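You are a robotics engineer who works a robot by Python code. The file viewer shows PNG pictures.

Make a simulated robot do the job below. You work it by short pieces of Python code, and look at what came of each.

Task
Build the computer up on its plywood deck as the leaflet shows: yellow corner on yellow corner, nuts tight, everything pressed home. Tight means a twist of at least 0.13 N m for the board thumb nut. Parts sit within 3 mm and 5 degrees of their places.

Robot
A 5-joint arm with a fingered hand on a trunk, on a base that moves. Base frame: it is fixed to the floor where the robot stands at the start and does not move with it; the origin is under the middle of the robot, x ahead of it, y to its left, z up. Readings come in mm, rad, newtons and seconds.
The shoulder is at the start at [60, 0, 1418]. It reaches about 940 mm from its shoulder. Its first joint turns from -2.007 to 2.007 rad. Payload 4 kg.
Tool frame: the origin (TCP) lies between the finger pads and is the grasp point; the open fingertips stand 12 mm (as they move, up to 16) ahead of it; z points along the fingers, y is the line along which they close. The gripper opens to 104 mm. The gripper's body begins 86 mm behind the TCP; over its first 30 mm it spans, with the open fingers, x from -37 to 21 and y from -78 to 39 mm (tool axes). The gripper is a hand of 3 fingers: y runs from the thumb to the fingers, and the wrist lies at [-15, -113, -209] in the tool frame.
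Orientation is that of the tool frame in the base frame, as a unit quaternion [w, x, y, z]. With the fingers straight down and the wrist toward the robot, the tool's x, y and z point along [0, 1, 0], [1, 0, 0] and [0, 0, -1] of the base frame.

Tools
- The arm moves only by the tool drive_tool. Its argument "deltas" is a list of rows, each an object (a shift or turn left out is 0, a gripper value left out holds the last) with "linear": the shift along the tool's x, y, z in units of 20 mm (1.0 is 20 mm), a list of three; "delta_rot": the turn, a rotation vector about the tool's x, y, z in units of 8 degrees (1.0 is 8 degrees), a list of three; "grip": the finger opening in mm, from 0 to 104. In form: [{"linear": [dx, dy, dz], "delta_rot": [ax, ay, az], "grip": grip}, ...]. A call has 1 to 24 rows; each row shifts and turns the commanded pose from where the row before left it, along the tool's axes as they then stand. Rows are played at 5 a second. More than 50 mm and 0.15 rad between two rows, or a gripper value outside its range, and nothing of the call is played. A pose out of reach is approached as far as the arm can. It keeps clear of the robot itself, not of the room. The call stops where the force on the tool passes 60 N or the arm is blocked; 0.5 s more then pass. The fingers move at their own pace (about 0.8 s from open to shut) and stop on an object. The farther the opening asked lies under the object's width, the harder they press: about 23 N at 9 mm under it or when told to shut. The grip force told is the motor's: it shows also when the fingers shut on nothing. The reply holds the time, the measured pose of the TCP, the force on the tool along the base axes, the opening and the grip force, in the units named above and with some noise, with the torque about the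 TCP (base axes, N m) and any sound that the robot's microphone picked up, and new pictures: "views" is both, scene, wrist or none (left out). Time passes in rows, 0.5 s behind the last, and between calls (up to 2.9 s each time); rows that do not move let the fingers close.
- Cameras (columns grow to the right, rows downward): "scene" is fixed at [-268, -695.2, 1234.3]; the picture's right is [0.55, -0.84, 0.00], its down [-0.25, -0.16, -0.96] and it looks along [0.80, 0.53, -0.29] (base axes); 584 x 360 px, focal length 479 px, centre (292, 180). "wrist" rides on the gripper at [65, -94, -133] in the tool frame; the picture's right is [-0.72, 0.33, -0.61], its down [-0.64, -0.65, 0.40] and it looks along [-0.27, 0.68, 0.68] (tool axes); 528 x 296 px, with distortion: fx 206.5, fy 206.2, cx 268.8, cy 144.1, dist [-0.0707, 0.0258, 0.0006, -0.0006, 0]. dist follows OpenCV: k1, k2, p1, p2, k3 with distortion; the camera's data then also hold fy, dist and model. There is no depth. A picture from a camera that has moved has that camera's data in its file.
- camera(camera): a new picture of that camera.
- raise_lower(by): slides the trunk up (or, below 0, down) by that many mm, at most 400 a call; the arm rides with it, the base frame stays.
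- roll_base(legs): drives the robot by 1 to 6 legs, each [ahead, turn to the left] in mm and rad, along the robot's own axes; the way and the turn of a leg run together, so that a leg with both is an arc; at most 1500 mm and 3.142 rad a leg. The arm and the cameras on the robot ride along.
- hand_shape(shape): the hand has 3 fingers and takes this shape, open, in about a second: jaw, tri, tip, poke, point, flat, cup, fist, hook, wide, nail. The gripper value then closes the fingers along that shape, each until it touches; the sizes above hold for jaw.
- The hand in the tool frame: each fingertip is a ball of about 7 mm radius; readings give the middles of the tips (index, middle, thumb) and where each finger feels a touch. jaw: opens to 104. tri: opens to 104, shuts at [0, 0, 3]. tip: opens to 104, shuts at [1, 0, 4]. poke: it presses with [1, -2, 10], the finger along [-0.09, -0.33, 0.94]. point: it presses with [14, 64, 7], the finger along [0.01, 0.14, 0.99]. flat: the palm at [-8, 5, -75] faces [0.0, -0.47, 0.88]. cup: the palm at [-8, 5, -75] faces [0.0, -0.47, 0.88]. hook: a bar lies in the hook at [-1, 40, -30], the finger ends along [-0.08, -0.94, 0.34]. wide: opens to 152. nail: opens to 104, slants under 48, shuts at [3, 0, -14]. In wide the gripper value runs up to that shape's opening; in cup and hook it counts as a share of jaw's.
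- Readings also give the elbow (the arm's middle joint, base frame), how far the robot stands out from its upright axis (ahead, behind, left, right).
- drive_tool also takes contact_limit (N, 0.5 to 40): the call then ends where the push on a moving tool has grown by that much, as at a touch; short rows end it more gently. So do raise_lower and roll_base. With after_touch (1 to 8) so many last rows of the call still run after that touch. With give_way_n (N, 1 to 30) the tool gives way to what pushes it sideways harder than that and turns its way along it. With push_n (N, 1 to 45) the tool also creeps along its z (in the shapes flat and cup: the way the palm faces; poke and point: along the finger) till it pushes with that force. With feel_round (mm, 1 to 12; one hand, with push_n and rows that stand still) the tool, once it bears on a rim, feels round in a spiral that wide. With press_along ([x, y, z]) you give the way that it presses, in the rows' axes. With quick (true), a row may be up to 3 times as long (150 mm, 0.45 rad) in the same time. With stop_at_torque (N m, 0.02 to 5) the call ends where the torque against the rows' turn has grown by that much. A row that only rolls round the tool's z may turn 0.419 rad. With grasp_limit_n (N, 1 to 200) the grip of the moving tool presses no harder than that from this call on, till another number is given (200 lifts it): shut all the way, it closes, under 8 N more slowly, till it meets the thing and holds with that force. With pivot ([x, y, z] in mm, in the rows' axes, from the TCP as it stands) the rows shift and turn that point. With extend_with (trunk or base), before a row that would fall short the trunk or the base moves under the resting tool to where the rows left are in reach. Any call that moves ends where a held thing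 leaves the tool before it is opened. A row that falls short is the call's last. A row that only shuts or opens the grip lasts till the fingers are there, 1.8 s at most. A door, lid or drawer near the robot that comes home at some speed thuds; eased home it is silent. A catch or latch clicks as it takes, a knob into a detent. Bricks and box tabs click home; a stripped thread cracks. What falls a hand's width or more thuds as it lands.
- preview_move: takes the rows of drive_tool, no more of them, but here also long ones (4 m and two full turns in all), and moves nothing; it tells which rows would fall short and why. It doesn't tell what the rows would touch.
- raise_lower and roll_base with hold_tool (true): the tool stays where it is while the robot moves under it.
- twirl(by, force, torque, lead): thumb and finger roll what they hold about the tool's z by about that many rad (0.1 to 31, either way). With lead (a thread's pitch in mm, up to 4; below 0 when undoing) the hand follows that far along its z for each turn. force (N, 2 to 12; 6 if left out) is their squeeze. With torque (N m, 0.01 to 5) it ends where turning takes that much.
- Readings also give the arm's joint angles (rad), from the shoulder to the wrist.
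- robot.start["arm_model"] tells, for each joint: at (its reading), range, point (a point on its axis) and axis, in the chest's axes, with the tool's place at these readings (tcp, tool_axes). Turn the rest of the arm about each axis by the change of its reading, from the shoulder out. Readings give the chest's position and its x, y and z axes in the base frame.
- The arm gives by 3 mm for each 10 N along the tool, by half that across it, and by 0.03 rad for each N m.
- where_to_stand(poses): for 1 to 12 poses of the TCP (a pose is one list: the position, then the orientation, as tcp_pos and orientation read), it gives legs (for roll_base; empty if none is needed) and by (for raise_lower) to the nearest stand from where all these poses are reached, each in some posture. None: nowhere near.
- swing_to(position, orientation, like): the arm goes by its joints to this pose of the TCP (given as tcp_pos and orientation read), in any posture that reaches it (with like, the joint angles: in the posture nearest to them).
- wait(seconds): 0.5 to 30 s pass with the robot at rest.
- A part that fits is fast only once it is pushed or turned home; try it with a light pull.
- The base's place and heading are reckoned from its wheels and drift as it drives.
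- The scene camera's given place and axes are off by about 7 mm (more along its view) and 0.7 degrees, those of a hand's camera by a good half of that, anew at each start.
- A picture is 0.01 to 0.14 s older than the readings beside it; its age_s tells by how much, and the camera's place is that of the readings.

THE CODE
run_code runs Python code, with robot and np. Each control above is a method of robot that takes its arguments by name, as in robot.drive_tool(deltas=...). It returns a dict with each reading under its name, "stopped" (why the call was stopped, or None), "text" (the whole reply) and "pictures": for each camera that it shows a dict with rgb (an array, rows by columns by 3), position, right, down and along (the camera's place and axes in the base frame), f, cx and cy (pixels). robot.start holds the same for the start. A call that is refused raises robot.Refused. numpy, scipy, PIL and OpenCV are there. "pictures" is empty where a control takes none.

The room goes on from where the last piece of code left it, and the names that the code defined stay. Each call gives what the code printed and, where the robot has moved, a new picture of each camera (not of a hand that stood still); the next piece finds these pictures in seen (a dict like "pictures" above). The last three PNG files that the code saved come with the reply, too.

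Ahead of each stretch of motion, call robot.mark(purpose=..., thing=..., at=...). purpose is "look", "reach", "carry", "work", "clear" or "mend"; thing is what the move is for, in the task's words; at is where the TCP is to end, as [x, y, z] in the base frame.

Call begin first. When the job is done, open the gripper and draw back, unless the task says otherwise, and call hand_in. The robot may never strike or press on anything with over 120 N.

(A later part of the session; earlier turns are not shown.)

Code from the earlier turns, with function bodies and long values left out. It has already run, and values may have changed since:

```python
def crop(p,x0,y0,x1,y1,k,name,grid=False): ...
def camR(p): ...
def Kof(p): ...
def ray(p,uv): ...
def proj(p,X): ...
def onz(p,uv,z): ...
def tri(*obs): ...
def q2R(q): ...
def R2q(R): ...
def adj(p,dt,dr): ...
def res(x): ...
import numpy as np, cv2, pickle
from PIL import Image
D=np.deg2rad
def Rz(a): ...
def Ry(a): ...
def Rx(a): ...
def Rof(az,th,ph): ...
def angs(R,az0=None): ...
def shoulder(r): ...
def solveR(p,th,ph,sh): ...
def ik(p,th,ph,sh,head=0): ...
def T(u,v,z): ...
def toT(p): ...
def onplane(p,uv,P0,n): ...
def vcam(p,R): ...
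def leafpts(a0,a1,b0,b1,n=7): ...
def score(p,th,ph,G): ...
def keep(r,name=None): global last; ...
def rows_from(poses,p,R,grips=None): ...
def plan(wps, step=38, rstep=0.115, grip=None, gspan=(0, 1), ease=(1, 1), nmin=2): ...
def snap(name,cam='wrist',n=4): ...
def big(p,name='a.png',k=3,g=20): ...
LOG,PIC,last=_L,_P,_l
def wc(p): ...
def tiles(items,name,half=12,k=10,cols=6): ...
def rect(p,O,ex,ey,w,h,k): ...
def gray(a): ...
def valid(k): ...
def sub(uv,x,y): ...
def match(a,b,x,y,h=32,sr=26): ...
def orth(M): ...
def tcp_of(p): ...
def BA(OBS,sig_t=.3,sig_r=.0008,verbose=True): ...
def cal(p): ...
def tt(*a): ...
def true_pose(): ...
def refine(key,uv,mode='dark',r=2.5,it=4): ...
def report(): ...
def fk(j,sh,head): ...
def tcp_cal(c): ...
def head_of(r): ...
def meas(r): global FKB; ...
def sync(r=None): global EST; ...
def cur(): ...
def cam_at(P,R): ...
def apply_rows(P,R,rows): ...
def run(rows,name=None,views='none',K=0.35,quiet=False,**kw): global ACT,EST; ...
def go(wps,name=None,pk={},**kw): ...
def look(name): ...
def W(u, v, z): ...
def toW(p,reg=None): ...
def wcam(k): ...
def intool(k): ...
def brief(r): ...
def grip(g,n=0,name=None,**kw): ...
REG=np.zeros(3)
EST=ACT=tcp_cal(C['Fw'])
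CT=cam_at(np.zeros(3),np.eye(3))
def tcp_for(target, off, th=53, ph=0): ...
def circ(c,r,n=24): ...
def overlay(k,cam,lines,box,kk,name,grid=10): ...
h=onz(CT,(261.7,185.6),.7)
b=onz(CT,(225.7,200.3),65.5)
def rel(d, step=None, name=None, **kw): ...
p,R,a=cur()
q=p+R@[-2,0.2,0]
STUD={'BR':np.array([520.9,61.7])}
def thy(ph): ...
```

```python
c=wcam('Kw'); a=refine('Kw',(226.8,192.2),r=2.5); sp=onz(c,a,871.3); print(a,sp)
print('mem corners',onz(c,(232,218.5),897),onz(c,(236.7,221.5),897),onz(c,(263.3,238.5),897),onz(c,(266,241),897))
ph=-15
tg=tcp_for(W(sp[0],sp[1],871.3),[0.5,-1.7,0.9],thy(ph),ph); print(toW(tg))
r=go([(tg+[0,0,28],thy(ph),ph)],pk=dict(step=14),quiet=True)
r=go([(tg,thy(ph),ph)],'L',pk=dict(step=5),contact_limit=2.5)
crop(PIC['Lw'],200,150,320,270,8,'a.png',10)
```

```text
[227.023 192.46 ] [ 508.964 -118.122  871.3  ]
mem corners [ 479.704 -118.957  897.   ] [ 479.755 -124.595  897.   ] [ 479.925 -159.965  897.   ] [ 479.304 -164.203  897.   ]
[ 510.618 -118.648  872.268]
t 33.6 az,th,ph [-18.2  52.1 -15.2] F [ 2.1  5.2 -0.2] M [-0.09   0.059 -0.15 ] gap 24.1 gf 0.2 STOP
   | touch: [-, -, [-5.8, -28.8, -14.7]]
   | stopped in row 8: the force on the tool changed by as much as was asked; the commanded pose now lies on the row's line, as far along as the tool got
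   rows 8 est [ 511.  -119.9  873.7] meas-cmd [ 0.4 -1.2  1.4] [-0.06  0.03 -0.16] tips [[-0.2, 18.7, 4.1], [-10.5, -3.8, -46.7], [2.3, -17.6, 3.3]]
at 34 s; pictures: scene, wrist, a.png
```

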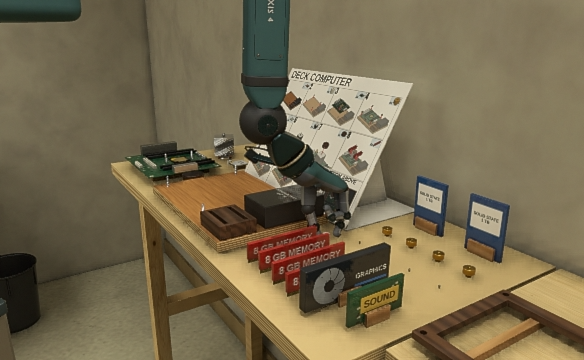

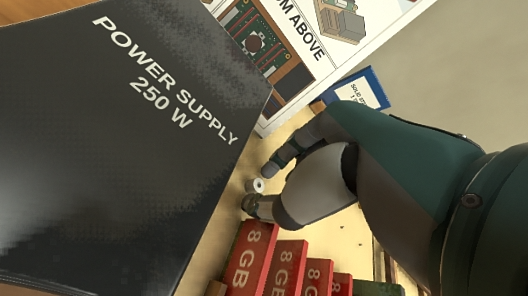

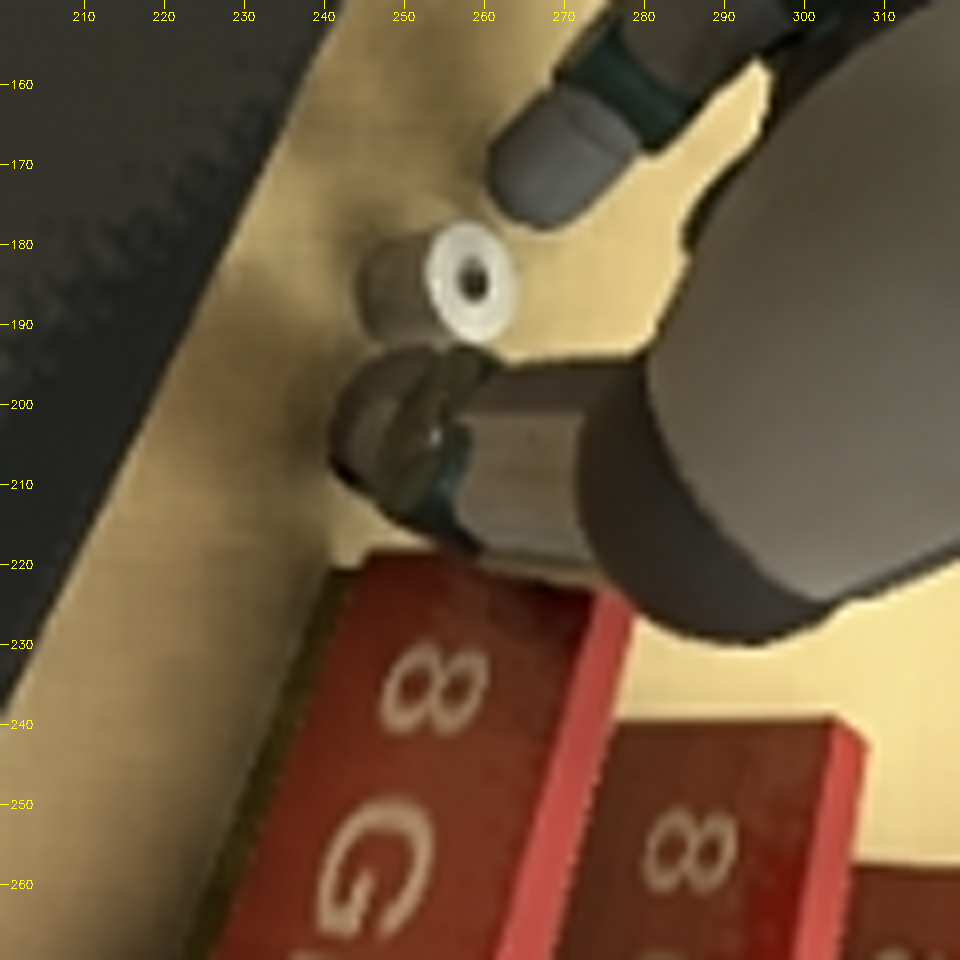

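```python
c=wcam('Lw'); a=refine('Lw',(258.5,184.7),r=2.5); sp2_=onz(c,a,871.3); P,R=EST; print(sp2_,R.T@(W(*sp2_)-P))
tg=tcp_for(W(sp2_[0],sp2_[1],871.3),[0.0,-2.5,0.9],thy(ph),ph); print(toW(tg))
r=go([(tg,thy(ph),ph)],pk=dict(step=3,grip=19))
r=grip(0,0,'M',grasp_limit_n=8)
crop(PIC['Mw'],200,150,320,270,8,'a.png',10)
```

```text
[ 509.381 -118.19   871.3  ] [ 1.837 -1.824  2.097]
[ 511.883 -118.308  872.189]
t 34.5 az,th,ph [-17.8  52.1 -14.9] F [0.  0.2 0.7] M [-0.022  0.001  0.03 ] gap 19.5 gf 0.1 
   rows 2 est [ 511.6 -118.   872.1] meas-cmd [-0.7  1.  -0.2] [ 0.11 -0.04 -0.  ] tips [[0.3, 14.5, 2.9], [-7.2, -3.9, -48.0], [-0.1, -14.4, 2.7]]
t 35.8 az,th,ph [-17.7  52.1 -14.7] F [-0.8  1.5  0.1] M [ 0.004 -0.009 -0.02 ] gap 9.1 gf 3.6 
   | mean force: [0.22, -0.24, 1.81]
   | touch: [[3.4, 6.3, 5.5], -, [3.9, -5.1, 1.8]]
   rows 1 est [ 511.5 -117.4  872.2] meas-cmd [-0.5  1.5  0.2] [ 0.09 -0.04  0.06] tips [[1.4, 10.5, 4.1], [-7.1, -3.1, -52.0], [0.5, -11.2, 2.4]]
at 36 s; pictures: scene, wrist, a.png
```

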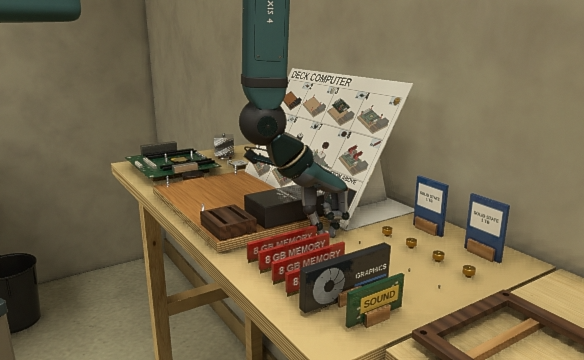

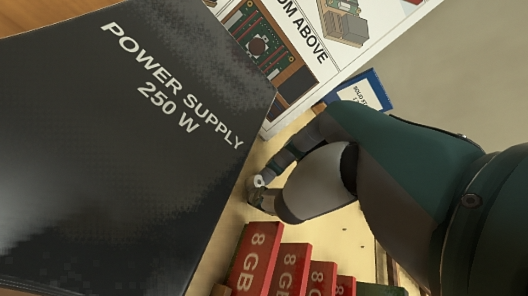

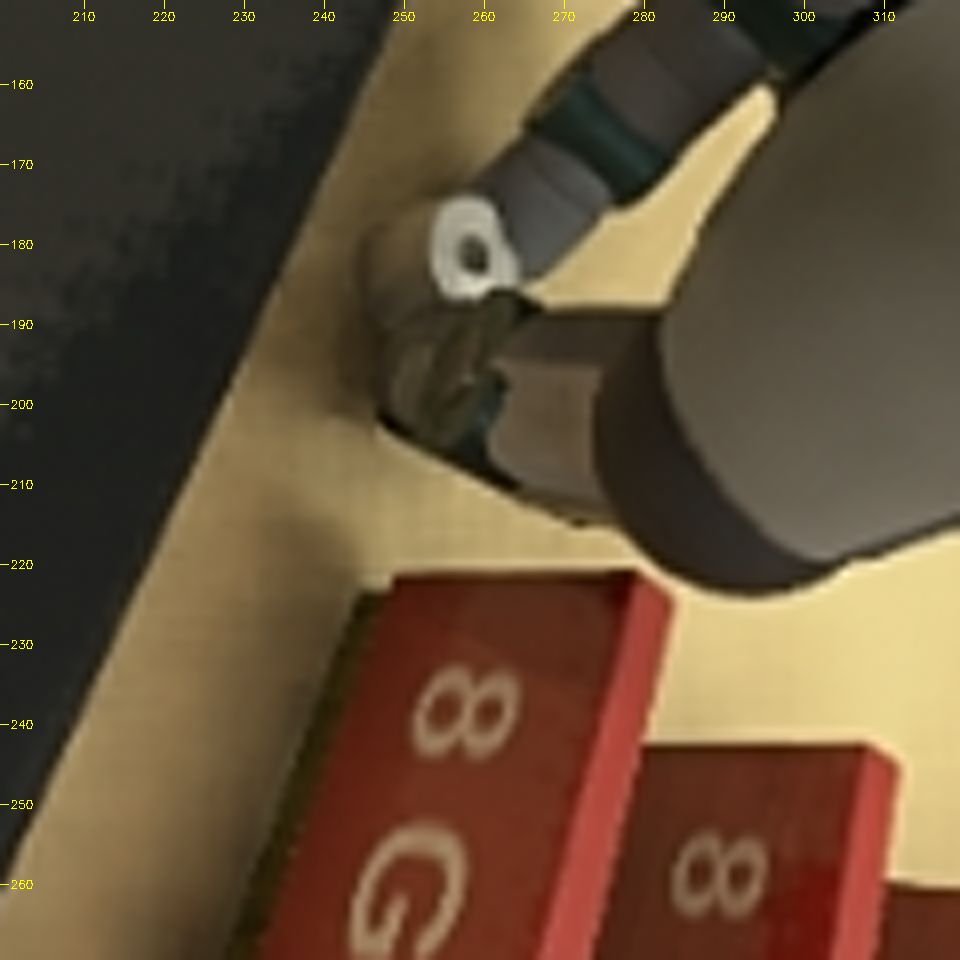

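```python
c=wcam('Mw'); a=refine('Mw',(258.6,181.5),r=2.2); sp2_=onz(c,a,871.3); P,R=EST; print(sp2_,R.T@(W(*sp2_)-P))
robot.mark(purpose='mend',thing='spacer',at=list(W(*sp2_)))
r=grip(19,0,'M2')
c=wcam('M2w'); a=refine('M2w',a,r=2.2); sp2_=onz(c,a,871.3); P,R=EST; print(a,sp2_,R.T@(W(*sp2_)-P))
crop(PIC['M2w'],220,150,310,220,10,'a.png',10)
```

```text
[ 511.28  -113.873  871.3  ] [ 3.619 -0.558  0.341]
t 37.0 az,th,ph [-17.7  52.1 -14.7] F [0.6 0.1 0.9] M [0.046 0.02  0.01 ] gap 19.4 gf 0.0 
   | mean force: [0.1, 0.13, 1.07]
   | touch: [-, -, [4.1, -19.2, 12.4]]
   rows 1 est [ 511.5 -117.2  872.3] meas-cmd [0.2 0.6 0.1] [ 0.07 -0.02  0.04] tips [[0.1, 14.4, 3.2], [-7.1, -3.1, -52.0], [-0.1, -15.5, 2.2]]
[259.14 182.82] [ 510.862 -113.905  871.3  ] [ 3.338 -1.004  0.433]
at 37 s; pictures: scene, wrist, a.png
```

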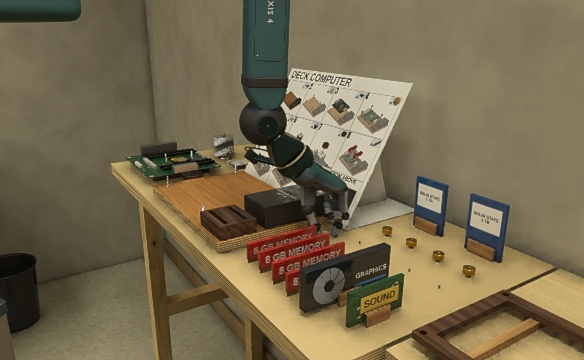

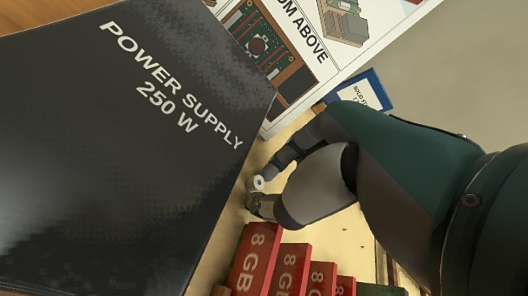

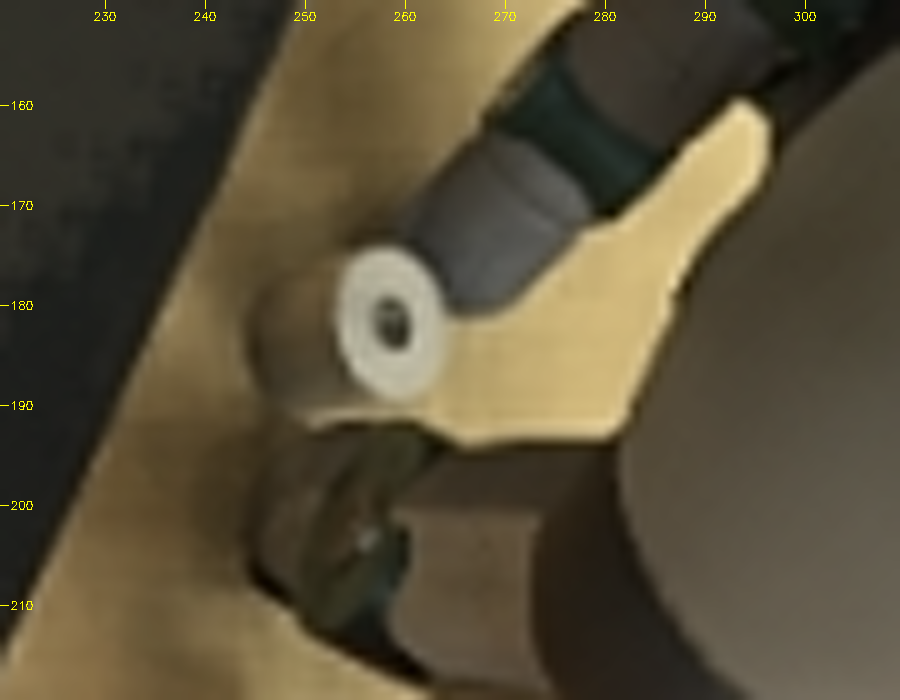

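```python
sp2_=onz(wcam('M2w'),(258.8,181.9),871.3)
tg=tcp_for(W(sp2_[0],sp2_[1],871.3),[0.6,-0.6,1.5],thy(ph),ph); print(toW(tg))
r=go([(tg,thy(ph),ph)],pk=dict(step=3),quiet=True)
r=grip(0,2,'M',grasp_limit_n=8)
crop(PIC['Mw'],220,150,310,220,10,'a.png',10)
```

```text
[ 511.928 -113.641  872.876]
t 39.2 az,th,ph [-17.3  52.1 -14.7] F [-0.4  0.  -0.1] M [0.02 0.03 0.01] gap 7.6 gf 7.5 
   | mean force: [-0.03, -0.04, 0.38]
   | touch: [[3.4, 3.9, 2.6], -, [2.0, -6.6, 1.9]]
   rows 3 est [ 512.3 -113.3  872.8] meas-cmd [ 0.4  0.4 -0.1] [ 0.09 -0.05 -0.13] tips [[0.8, 7.7, 4.5], [-8.2, -3.6, -52.0], [0.0, -10.6, 2.3]]
at 39 s; pictures: scene, wrist, a.png
```

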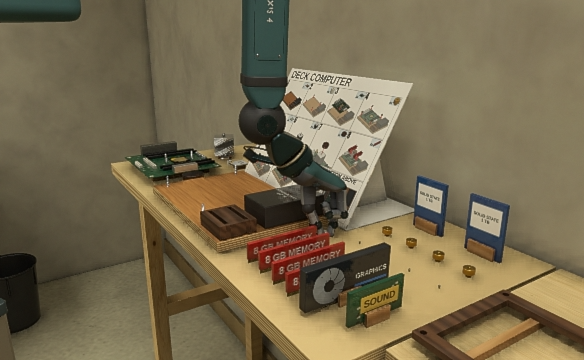

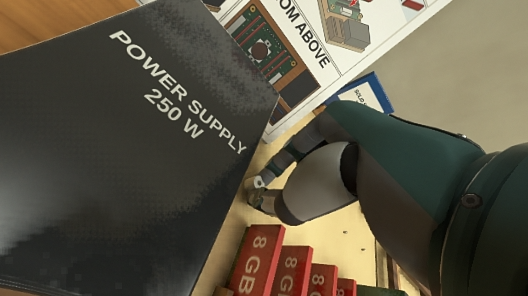

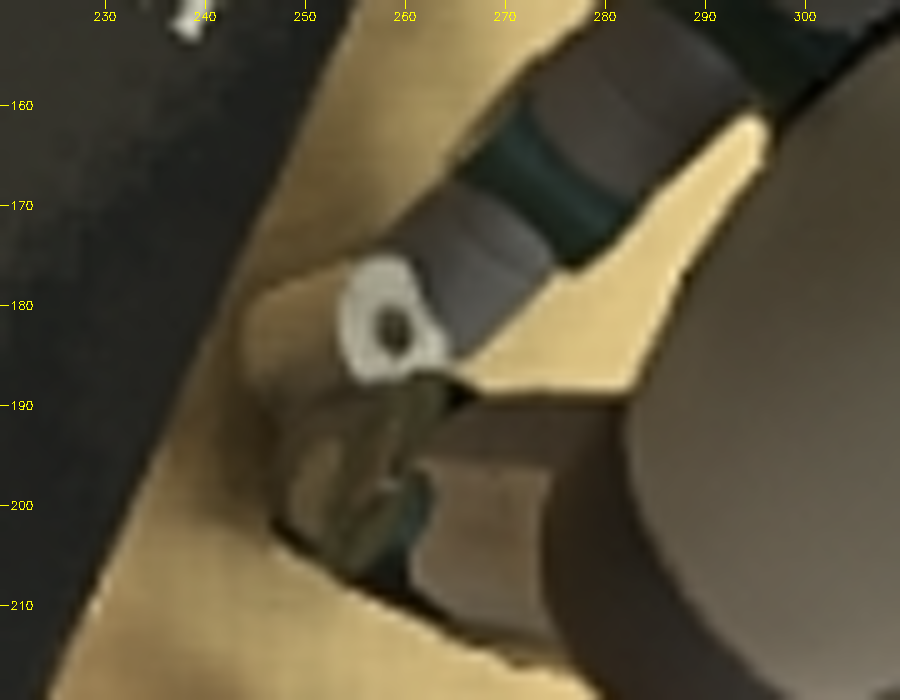

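```python
r=grip(21,0,'M2',quiet=True)
a=refine('M2w',(258.9,182.3),r=3); sp2_=onz(wcam('M2w'),a,871.3); P,R=EST; print(a,sp2_,R.T@(W(*sp2_)-P))
assert abs(a[0]-258.9)<3 and abs(a[1]-182.3)<3
tg=tcp_for(W(sp2_[0],sp2_[1],871.3),[0.5,-0.7,0.7],53,0); print(toW(tg))
p=cur()[0]
r=go([((p+tg)/2+[0,0,1.2],52.7,-7),(tg,53,0)],'M3',pk=dict(step=3,rstep=.08))
a=refine('M3w',(261.5,185),r=3); sp2_=onz(wcam('M3w'),a,871.3); P,R=EST; print(a,sp2_,R.T@(W(*sp2_)-P))
crop(PIC['M3w'],220,150,310,240,10,'a.png',10)
```

```text
[258.774 183.979] [ 510.961 -110.402  871.3  ] [ 2.896 -1.732  1.057]
[ 511.47  -111.095  872.   ]
t 41.9 az,th,ph [-18.2  53.3   0. ] F [-0.6 -0.4 -0.8] M [ 0.03 -0.02  0.01] gap 22.3 gf 0.1 
   rows 5 est [ 511.3 -110.9  872.2] meas-cmd [-0.4  0.4  0.4] [0.04 0.22 0.03] tips [[-0.1, 19.0, 3.7], [-9.4, -4.0, -47.0], [0.1, -18.2, 2.7]]
[260.952 184.42 ] [ 510.886 -109.789  871.3  ] [ 0.951 -0.797  0.854]
at 42 s; pictures: scene, wrist, a.png
```

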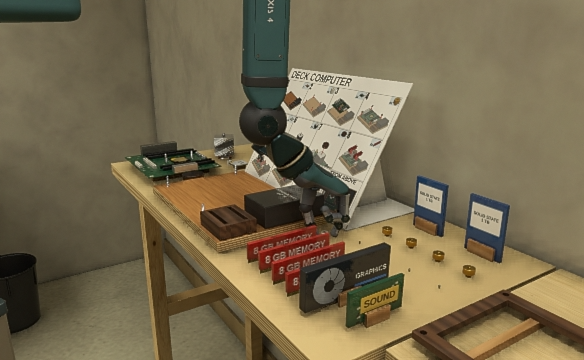

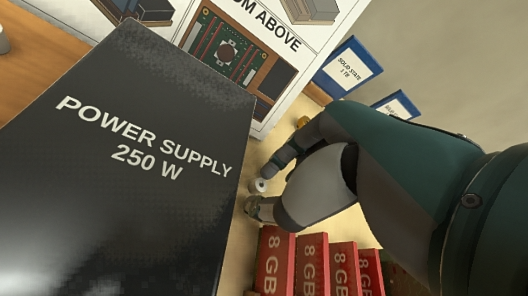

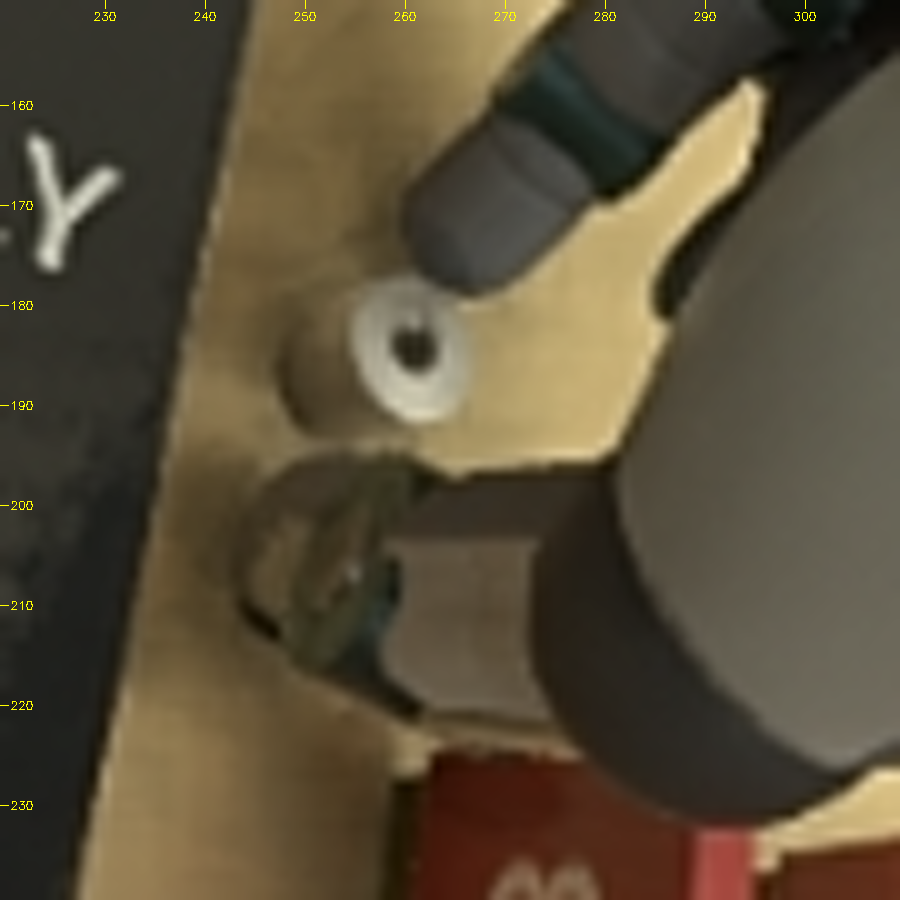

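```python
tg=tcp_for(W(sp2_[0],sp2_[1],871.3),[-0.3,-0.7,0.8],53,0)
rows,_=plan([(tg,53,0)],nmin=1)
r=run(rows+[{'grip':0.},{}],'M',grasp_limit_n=8)
crop(PIC['Mw'],220,150,310,220,10,'a.png',10)
```

```text
t 43.7 az,th,ph [-18.   53.3  -0.1] F [-0.9 -0.6  0.4] M [-0.018 -0.008 -0.05 ] gap 7.9 gf 8.3 
   | mean force: [-0.36, 0.01, 0.85]
   | touch: [[2.0, 5.0, 5.2], -, [0.3, -6.6, 3.3]]
   rows 3 est [ 511.7 -109.6  872.2] meas-cmd [0.  0.4 0.3] [ 0.06  0.2  -0.02] tips [[1.3, 9.1, 4.1], [-9.1, -4.1, -54.2], [0.8, -13.2, 2.9]]
at 44 s; pictures: scene, wrist, a.png
```

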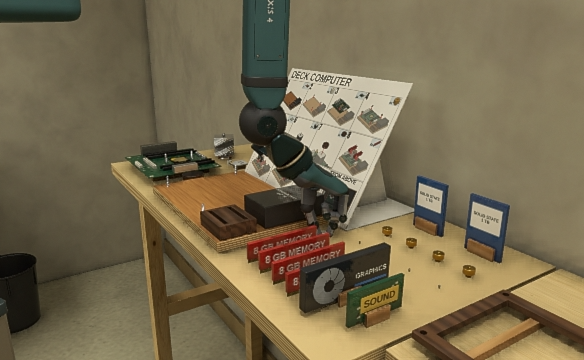

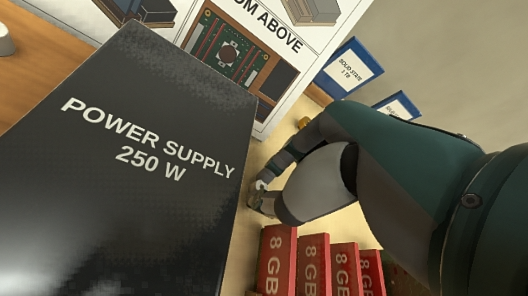

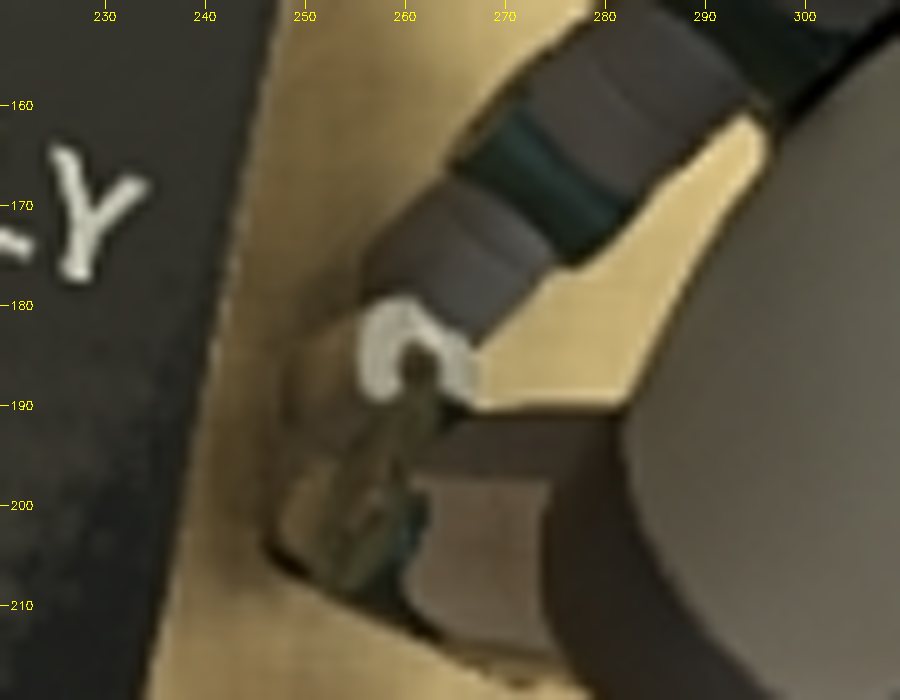

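```python
robot.mark(purpose='carry',thing='spacer',at=list(W(352,64,893)))
r=go([(W(512,-108,915),53,0),(W(480,-60,955),53,0),(W(390,45,955),53,0),(W(353,64,940),53,0)],'N')
crop(PIC['Nw'],210,160,290,220,14,'a.png',10);crop(PIC['Ns'],170,160,240,225,13,'b.png',10)
```

```text
t 46.2 az,th,ph [ 4.8 52.9 -0.1] F [-0.4  0.1 -0.5] M [0.005 0.013 0.03 ] gap 7.9 gf 8.5 
   | touch: [[1.2, 5.4, 4.8], -, [0.5, -6.7, 2.4]]
   rows 10 est [352.7  63.8 940. ] meas-cmd [-0.9 -0.6 -0.1] [-0.05 -0.14 -0.07] tips [[1.3, 9.1, 4.1], [-8.3, -3.0, -59.2], [0.8, -13.2, 2.9]]
at 46 s; pictures: scene, wrist, a.png, b.png
```

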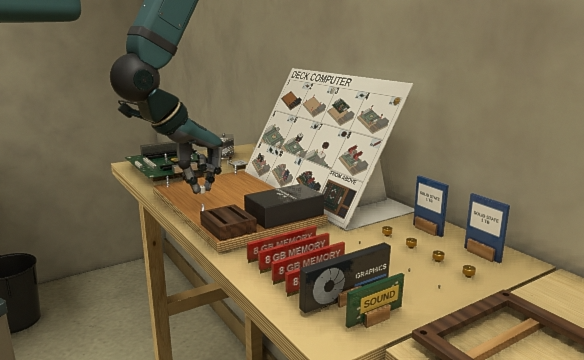

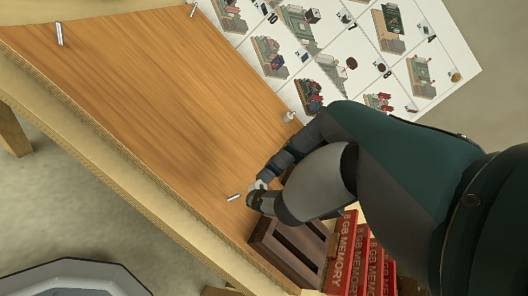

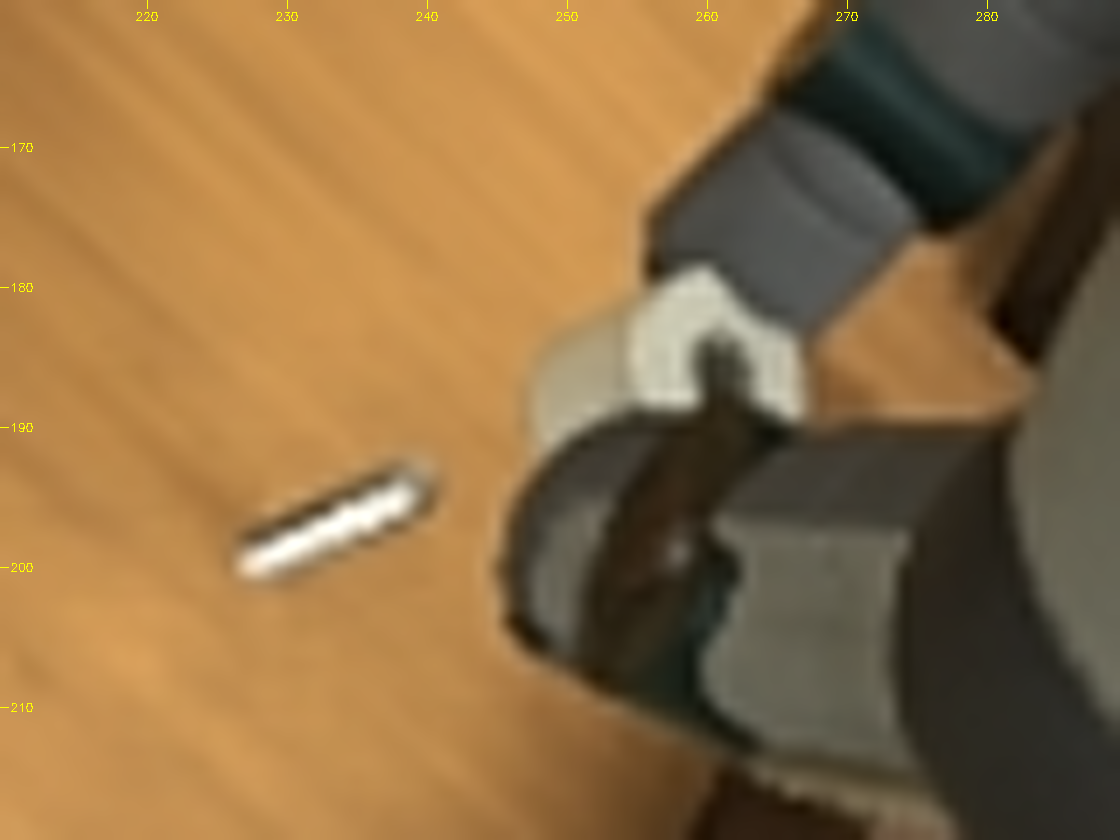

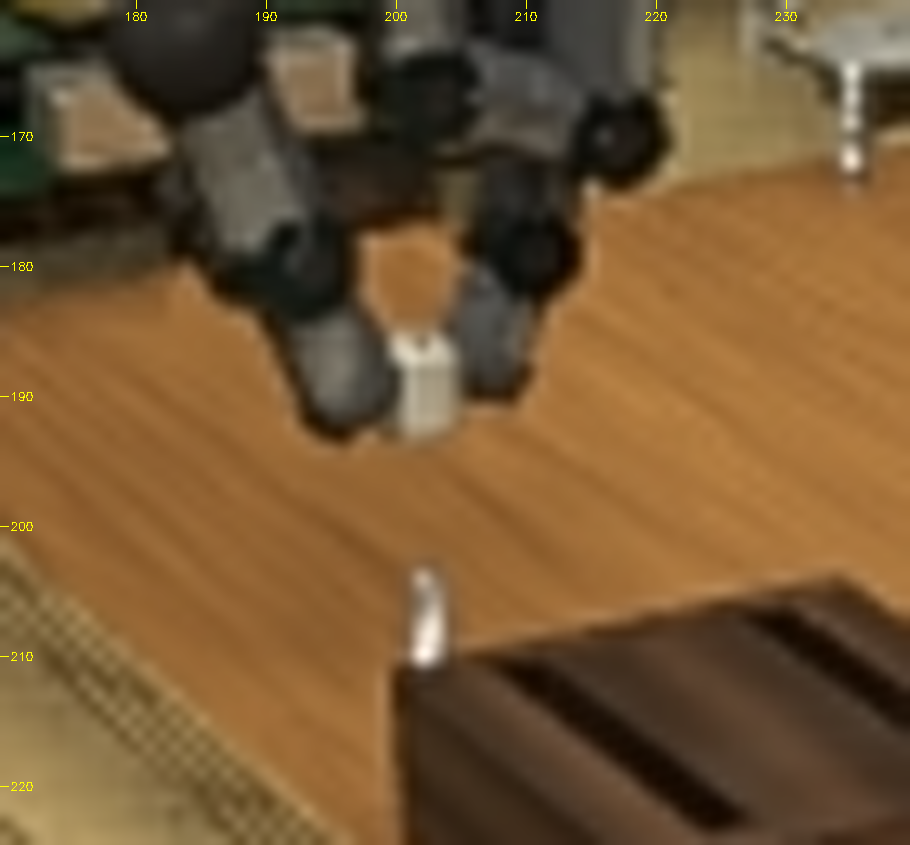

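```python
def to_tool(k,uv,zw):
    P,R=PIC[k]['est']; X=onz(cam_at(P,R),uv,zw); return R.T@(X-P)
t1=to_tool('Nw',(238.8,194.4),903.5);t2=to_tool('Nw',(227.8,199.2),880.2);h=onz(CT,(261.1,185.5),0.9);print(t1,t2,h)
c=wcam('Nw'); st=(onz(c,(238.8,194.4),903.5)+onz(c,(227.8,199.2),880.2))/2; print(st)
print(tri((c,(238.8,194.4)),(wcam('Ns'),(202.4,203.5))), tri((wcam('Ns'),(202,185.8)),(c,(261.1,185.5))))
big(PIC['Nw'],'b.png')
off=[h[0],h[1],12.9]
r=go([(tcp_for(W(st[0],st[1],908),off),53,0)],pk=dict(step=12),quiet=True)
r=go([(tcp_for(W(st[0],st[1],878.5),off),53,0)],'O',pk=dict(step=3.5),contact_limit=2.5)
crop(PIC['Ow'],220,150,310,220,10,'a.png',10)
```

```text
[ 1.316 -1.793 36.469] [ 1.045 -1.452 59.769] [ 0.369 -1.53   0.9  ]
[350.992  64.811 891.85 ]
(array([350.779,  64.86 , 903.048]), [array([-0.2,  0.2]), array([ 0.1, -0.1])]) (array([351.506,  63.823, 938.652]), [array([0., 0.]), array([ 0.1, -0. ])])
t 48.4 az,th,ph [ 5.  52.9  0.2] F [ 1.3 -0.3  0.9] M [-0.026  0.011  0.02 ] gap 8.3 gf 8.0 STOP
   | touch: [[1.9, 5.7, 3.9], -, [0.4, -7.0, 3.6]]
   | stopped in row 4: the force on the tool changed by as much as was asked; the commanded pose now lies on the row's line, as far along as the tool got
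   rows 10 est [351.9  64.7 916.8] meas-cmd [-0.6  0.1 25.4] [ 0.13 -0.12 -0.17] tips [[1.3, 9.1, 4.1], [-8.3, -3.0, -59.2], [1.2, -13.2, 3.2]]
at 48 s; pictures: scene, wrist, b.png, a.png
```

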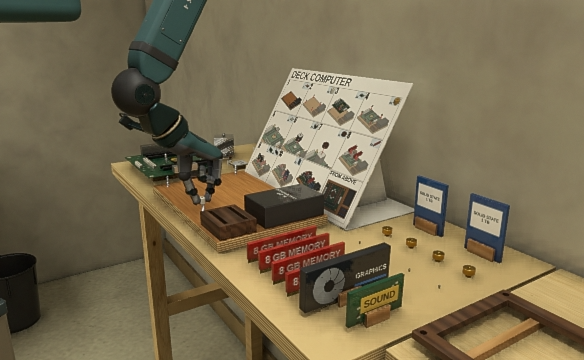

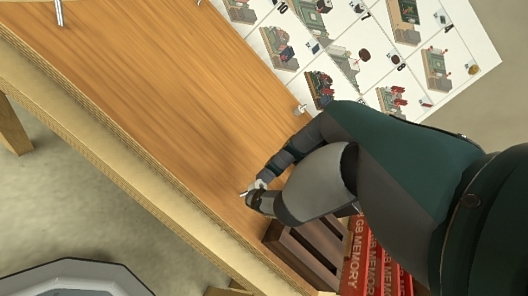

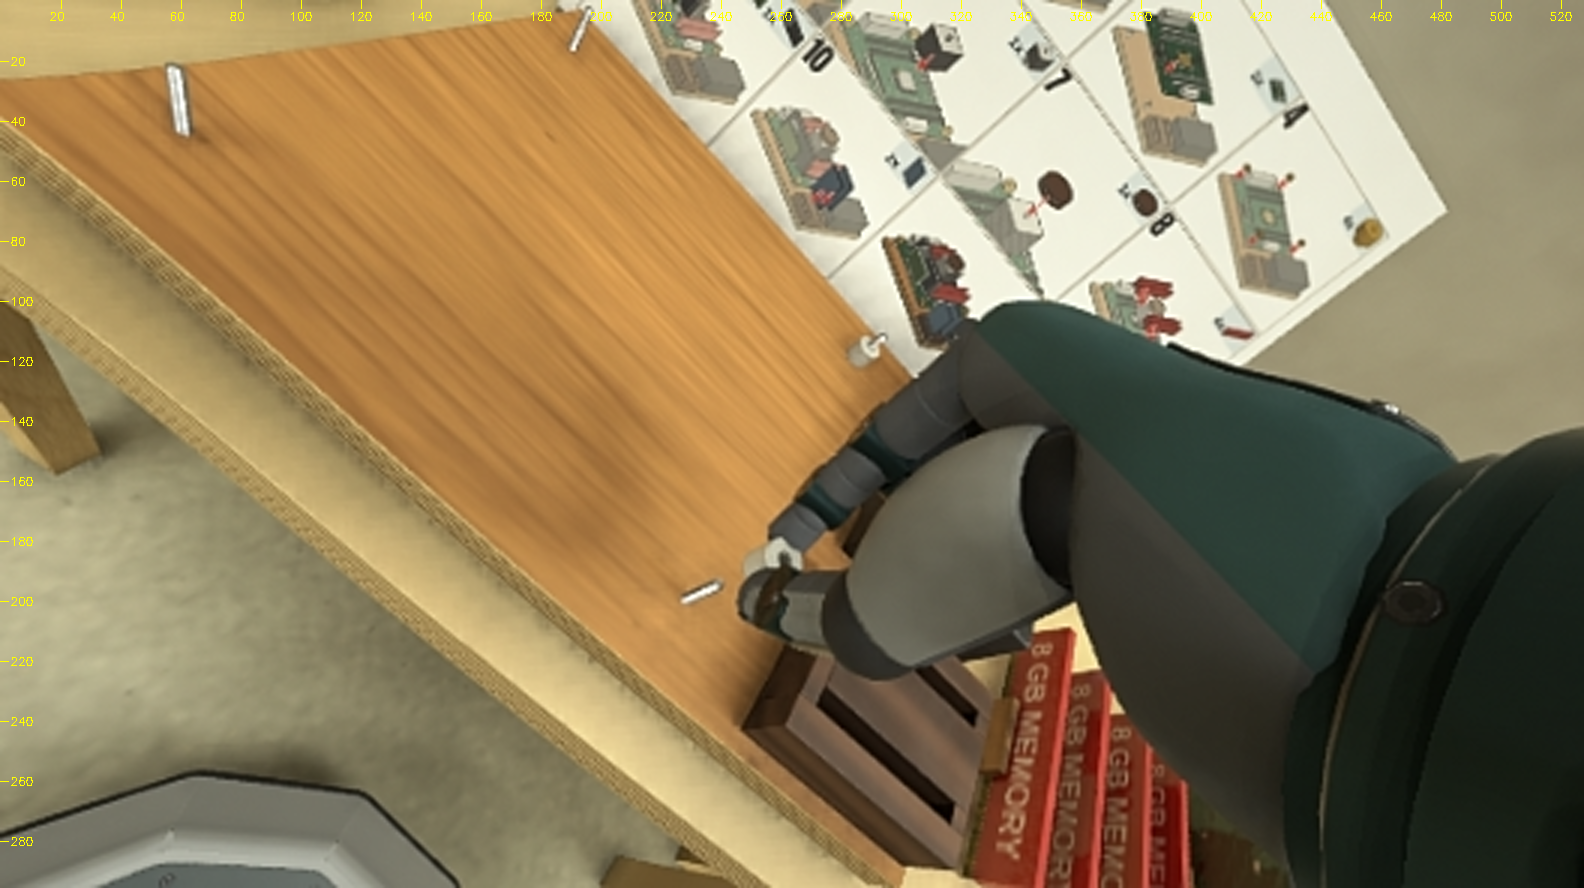

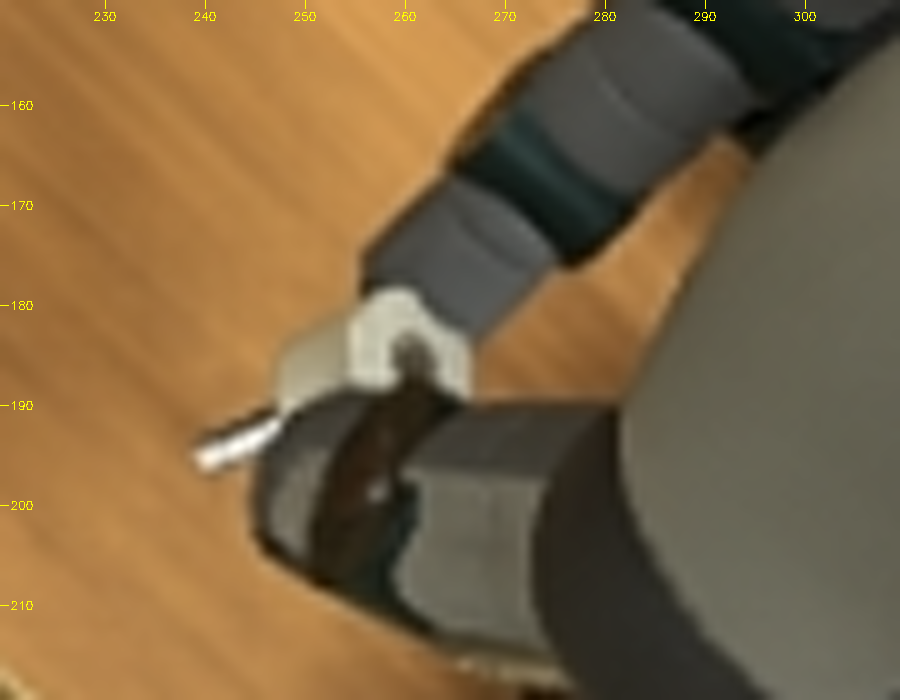

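```python
b=to_tool('Ow',(240.2,194.4),880.2);h=onz(CT,(260.8,185.3),0.9);print(b,h)
overlay('Ow',CT,[circ(h,6),circ(h,2.3),circ(h+[0,0,12],6),(circ(b,2),1),(circ(b-[0,0,24],2),1)],(230,168,275,205),22,'a.png')
crop(PIC['Os'],185,185,220,220,24,'b.png',5)
crop(PIC['Jw'],245,170,280,200,24,'c.png',5)
```

```text
[-0.035 -0.775 36.625] [ 0.708 -1.567  0.9  ]
at 48 s; pictures: a.png, b.png, c.png
```

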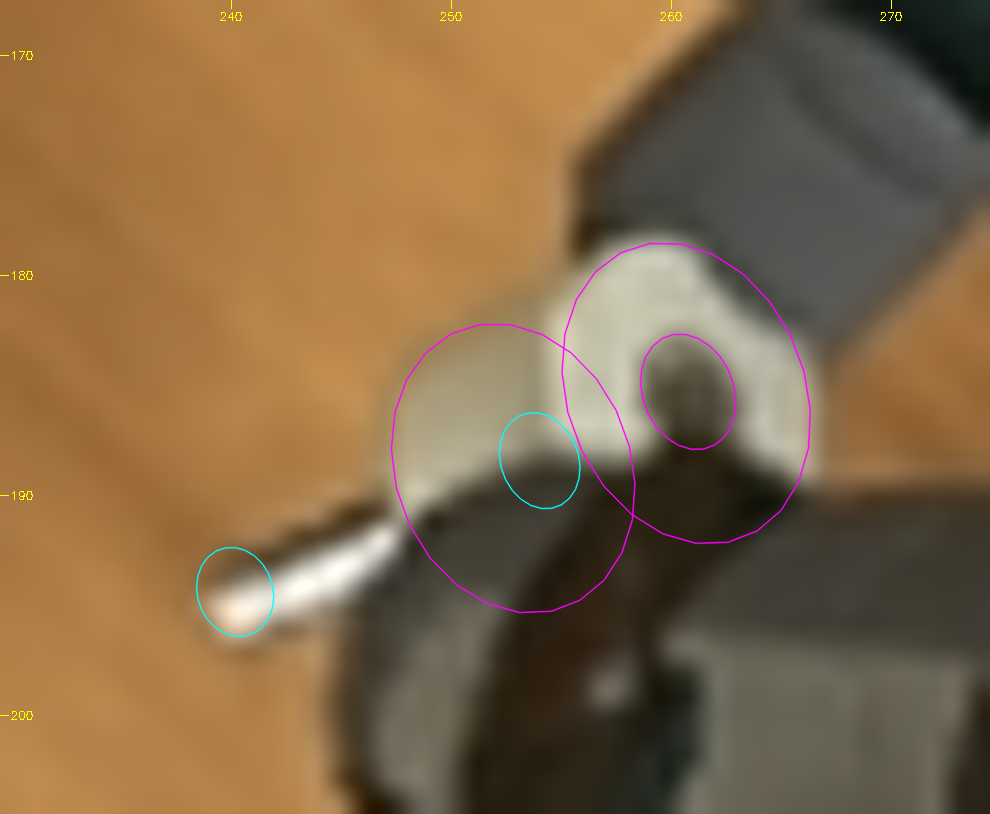

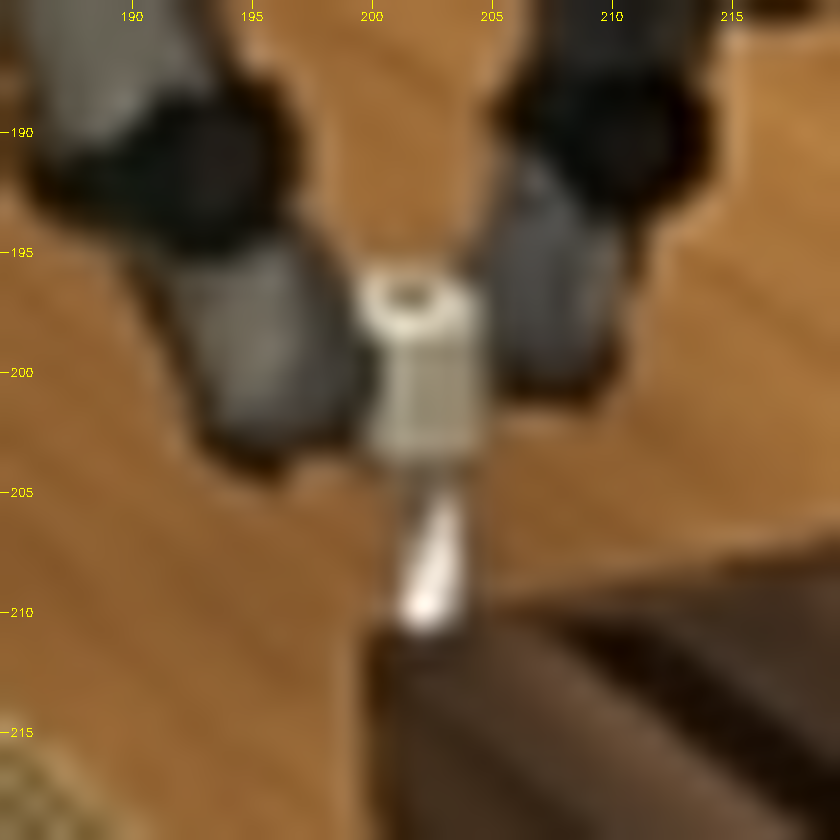

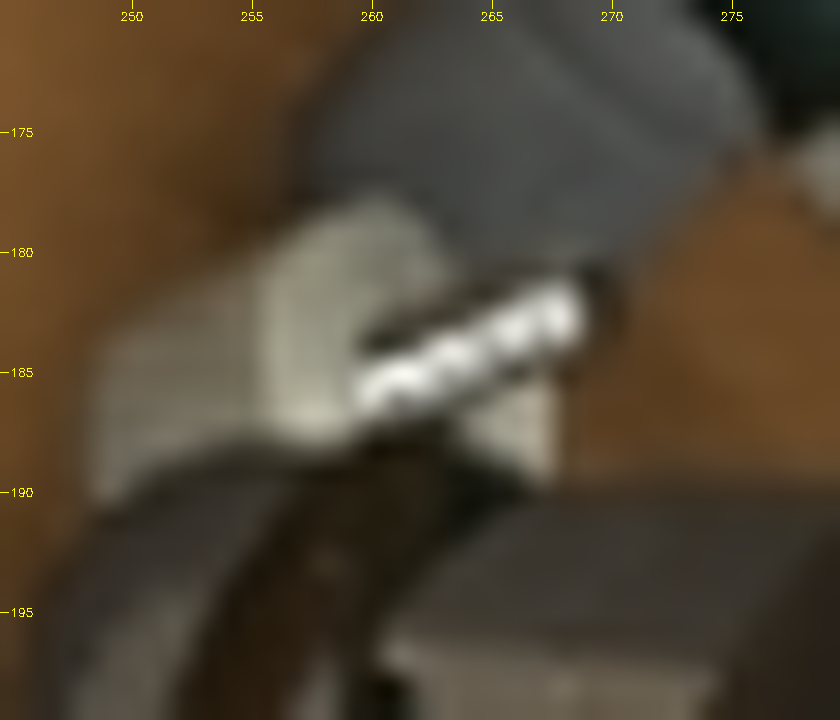

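```python
p,R,a=cur(); q=p+R@[-1.0,0.6,0]
r=go([(p+R@[-.5,.3,-1.0],53,0),(q+[0,0,.3],53,0),(q-[0,0,4],53,0),(q-[0,0,25.5],53,0)],'P',pk=dict(step=2.8),contact_limit=3)
crop(PIC['Pw'],220,150,310,220,10,'a.png',10)
```

```text
t 51.3 az,th,ph [ 5.  53.1 -0.6] F [0.6 0.1 1.3] M [-0.026  0.011  0.03 ] gap 8.4 gf 8.0 STOP
   | touch: [[1.8, 5.0, 4.4], -, [0.3, -6.9, 2.6]]
   | stopped in row 12: the force on the tool changed by as much as was asked; the commanded pose now lies on the row's line, as far along as the tool got
   rows 12 est [352.8  64.1 894.2] meas-cmd [0.1 0.4 2.9] [-0.37  0.16  0.54] tips [[1.3, 9.1, 4.1], [-8.3, -3.0, -59.2], [1.2, -13.2, 3.2]]
at 51 s; pictures: scene, wrist, a.png
```

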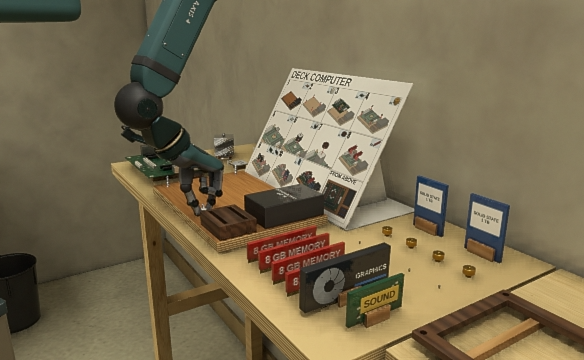

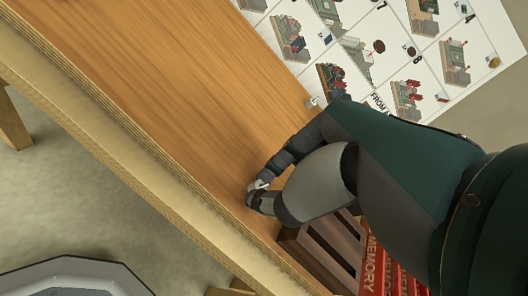

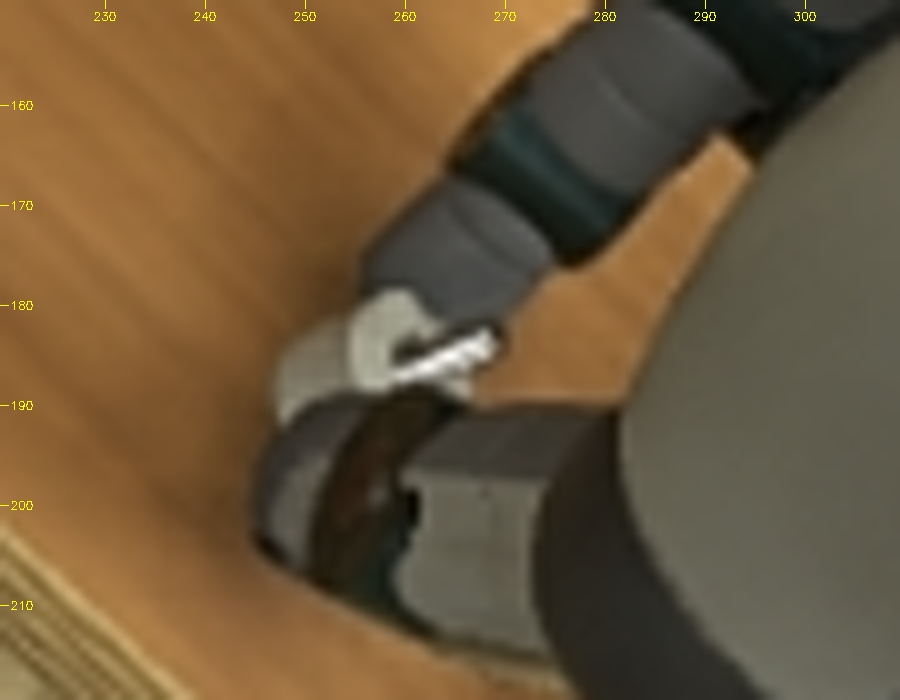

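```python
STUD['FR']=np.array([351.2,64.3])
c=wcam('Nw')
for zz in (50,100,150,200,250,300):
    print(zz,[ (T(*onz(c,uv,zz))[:2]).round(0).tolist() for uv in [(1,277.5),(66,257),(121,264),(152,295)]])
print('leg L',[onz(c,uv,0).round(0) for uv in [(18,157),(33,151),(0,140)]],'leg R',[onz(c,uv,0).round(0) for uv in [(205,285),(200,294)]])
print('legL start',[onz(wcam('0w'),uv,0).round(0) for uv in [(106.5,289),(118,288)]])
print('edge',[onz(c,uv,859.3).round(0) for uv in [(0,89),(100,166),(200,245),(252,290)]])
print('deck edge',[onz(c,uv,880.2).round(1) for uv in [(1,41),(100,123),(200,209),(290,287)]])
for nm,a,b in (('FL',(58.3,22.3),(60.7,43.5)),('BL',(195,2.8),(191,15.7))): print(nm,onz(c,a,903.5),onz(c,b,880.2))
print(last['stands out'])
crop(PIC['Nw'],0,100,260,296,6,'a.png',20)
```

```text
50 [[213.0, 187.0], [273.0, 80.0], [274.0, -87.0], [188.0, -233.0]]
100 [[216.0, 179.0], [273.0, 77.0], [274.0, -82.0], [192.0, -221.0]]
150 [[219.0, 170.0], [274.0, 73.0], [274.0, -77.0], [197.0, -209.0]]
200 [[222.0, 162.0], [274.0, 70.0], [274.0, -72.0], [201.0, -197.0]]
250 [[225.0, 153.0], [274.0, 67.0], [275.0, -67.0], [205.0, -185.0]]
300 [[229.0, 145.0], [274.0, 64.0], [275.0, -63.0], [210.0, -173.0]]
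leg L [array([365., 563.,   0.]), array([405., 559.,   0.]), array([376., 643.,   0.])] leg R [array([ 399., -333.,    0.]), array([ 360., -334.,    0.])]
legL start [array([370., 560.,   0.]), array([409., 558.,   0.])]
edge [array([302., 262., 859.]), array([303., 172., 859.]), array([305.,  55., 859.]), array([302., -21., 859.])]
deck edge [array([322.4, 283.3, 880.2]), array([323.2, 196.7, 880.2]), array([324.4,  81.9, 880.2]), array([321.7, -50.7, 880.2])]
FL [352.876 273.309 903.5  ] [352.63  273.641 880.2  ]
BL [520.543 272.159 903.5  ] [525.252 272.409 880.2  ]
[464.0, 286.0, 326.0, 326.0]
at 51 s; pictures: a.png
```

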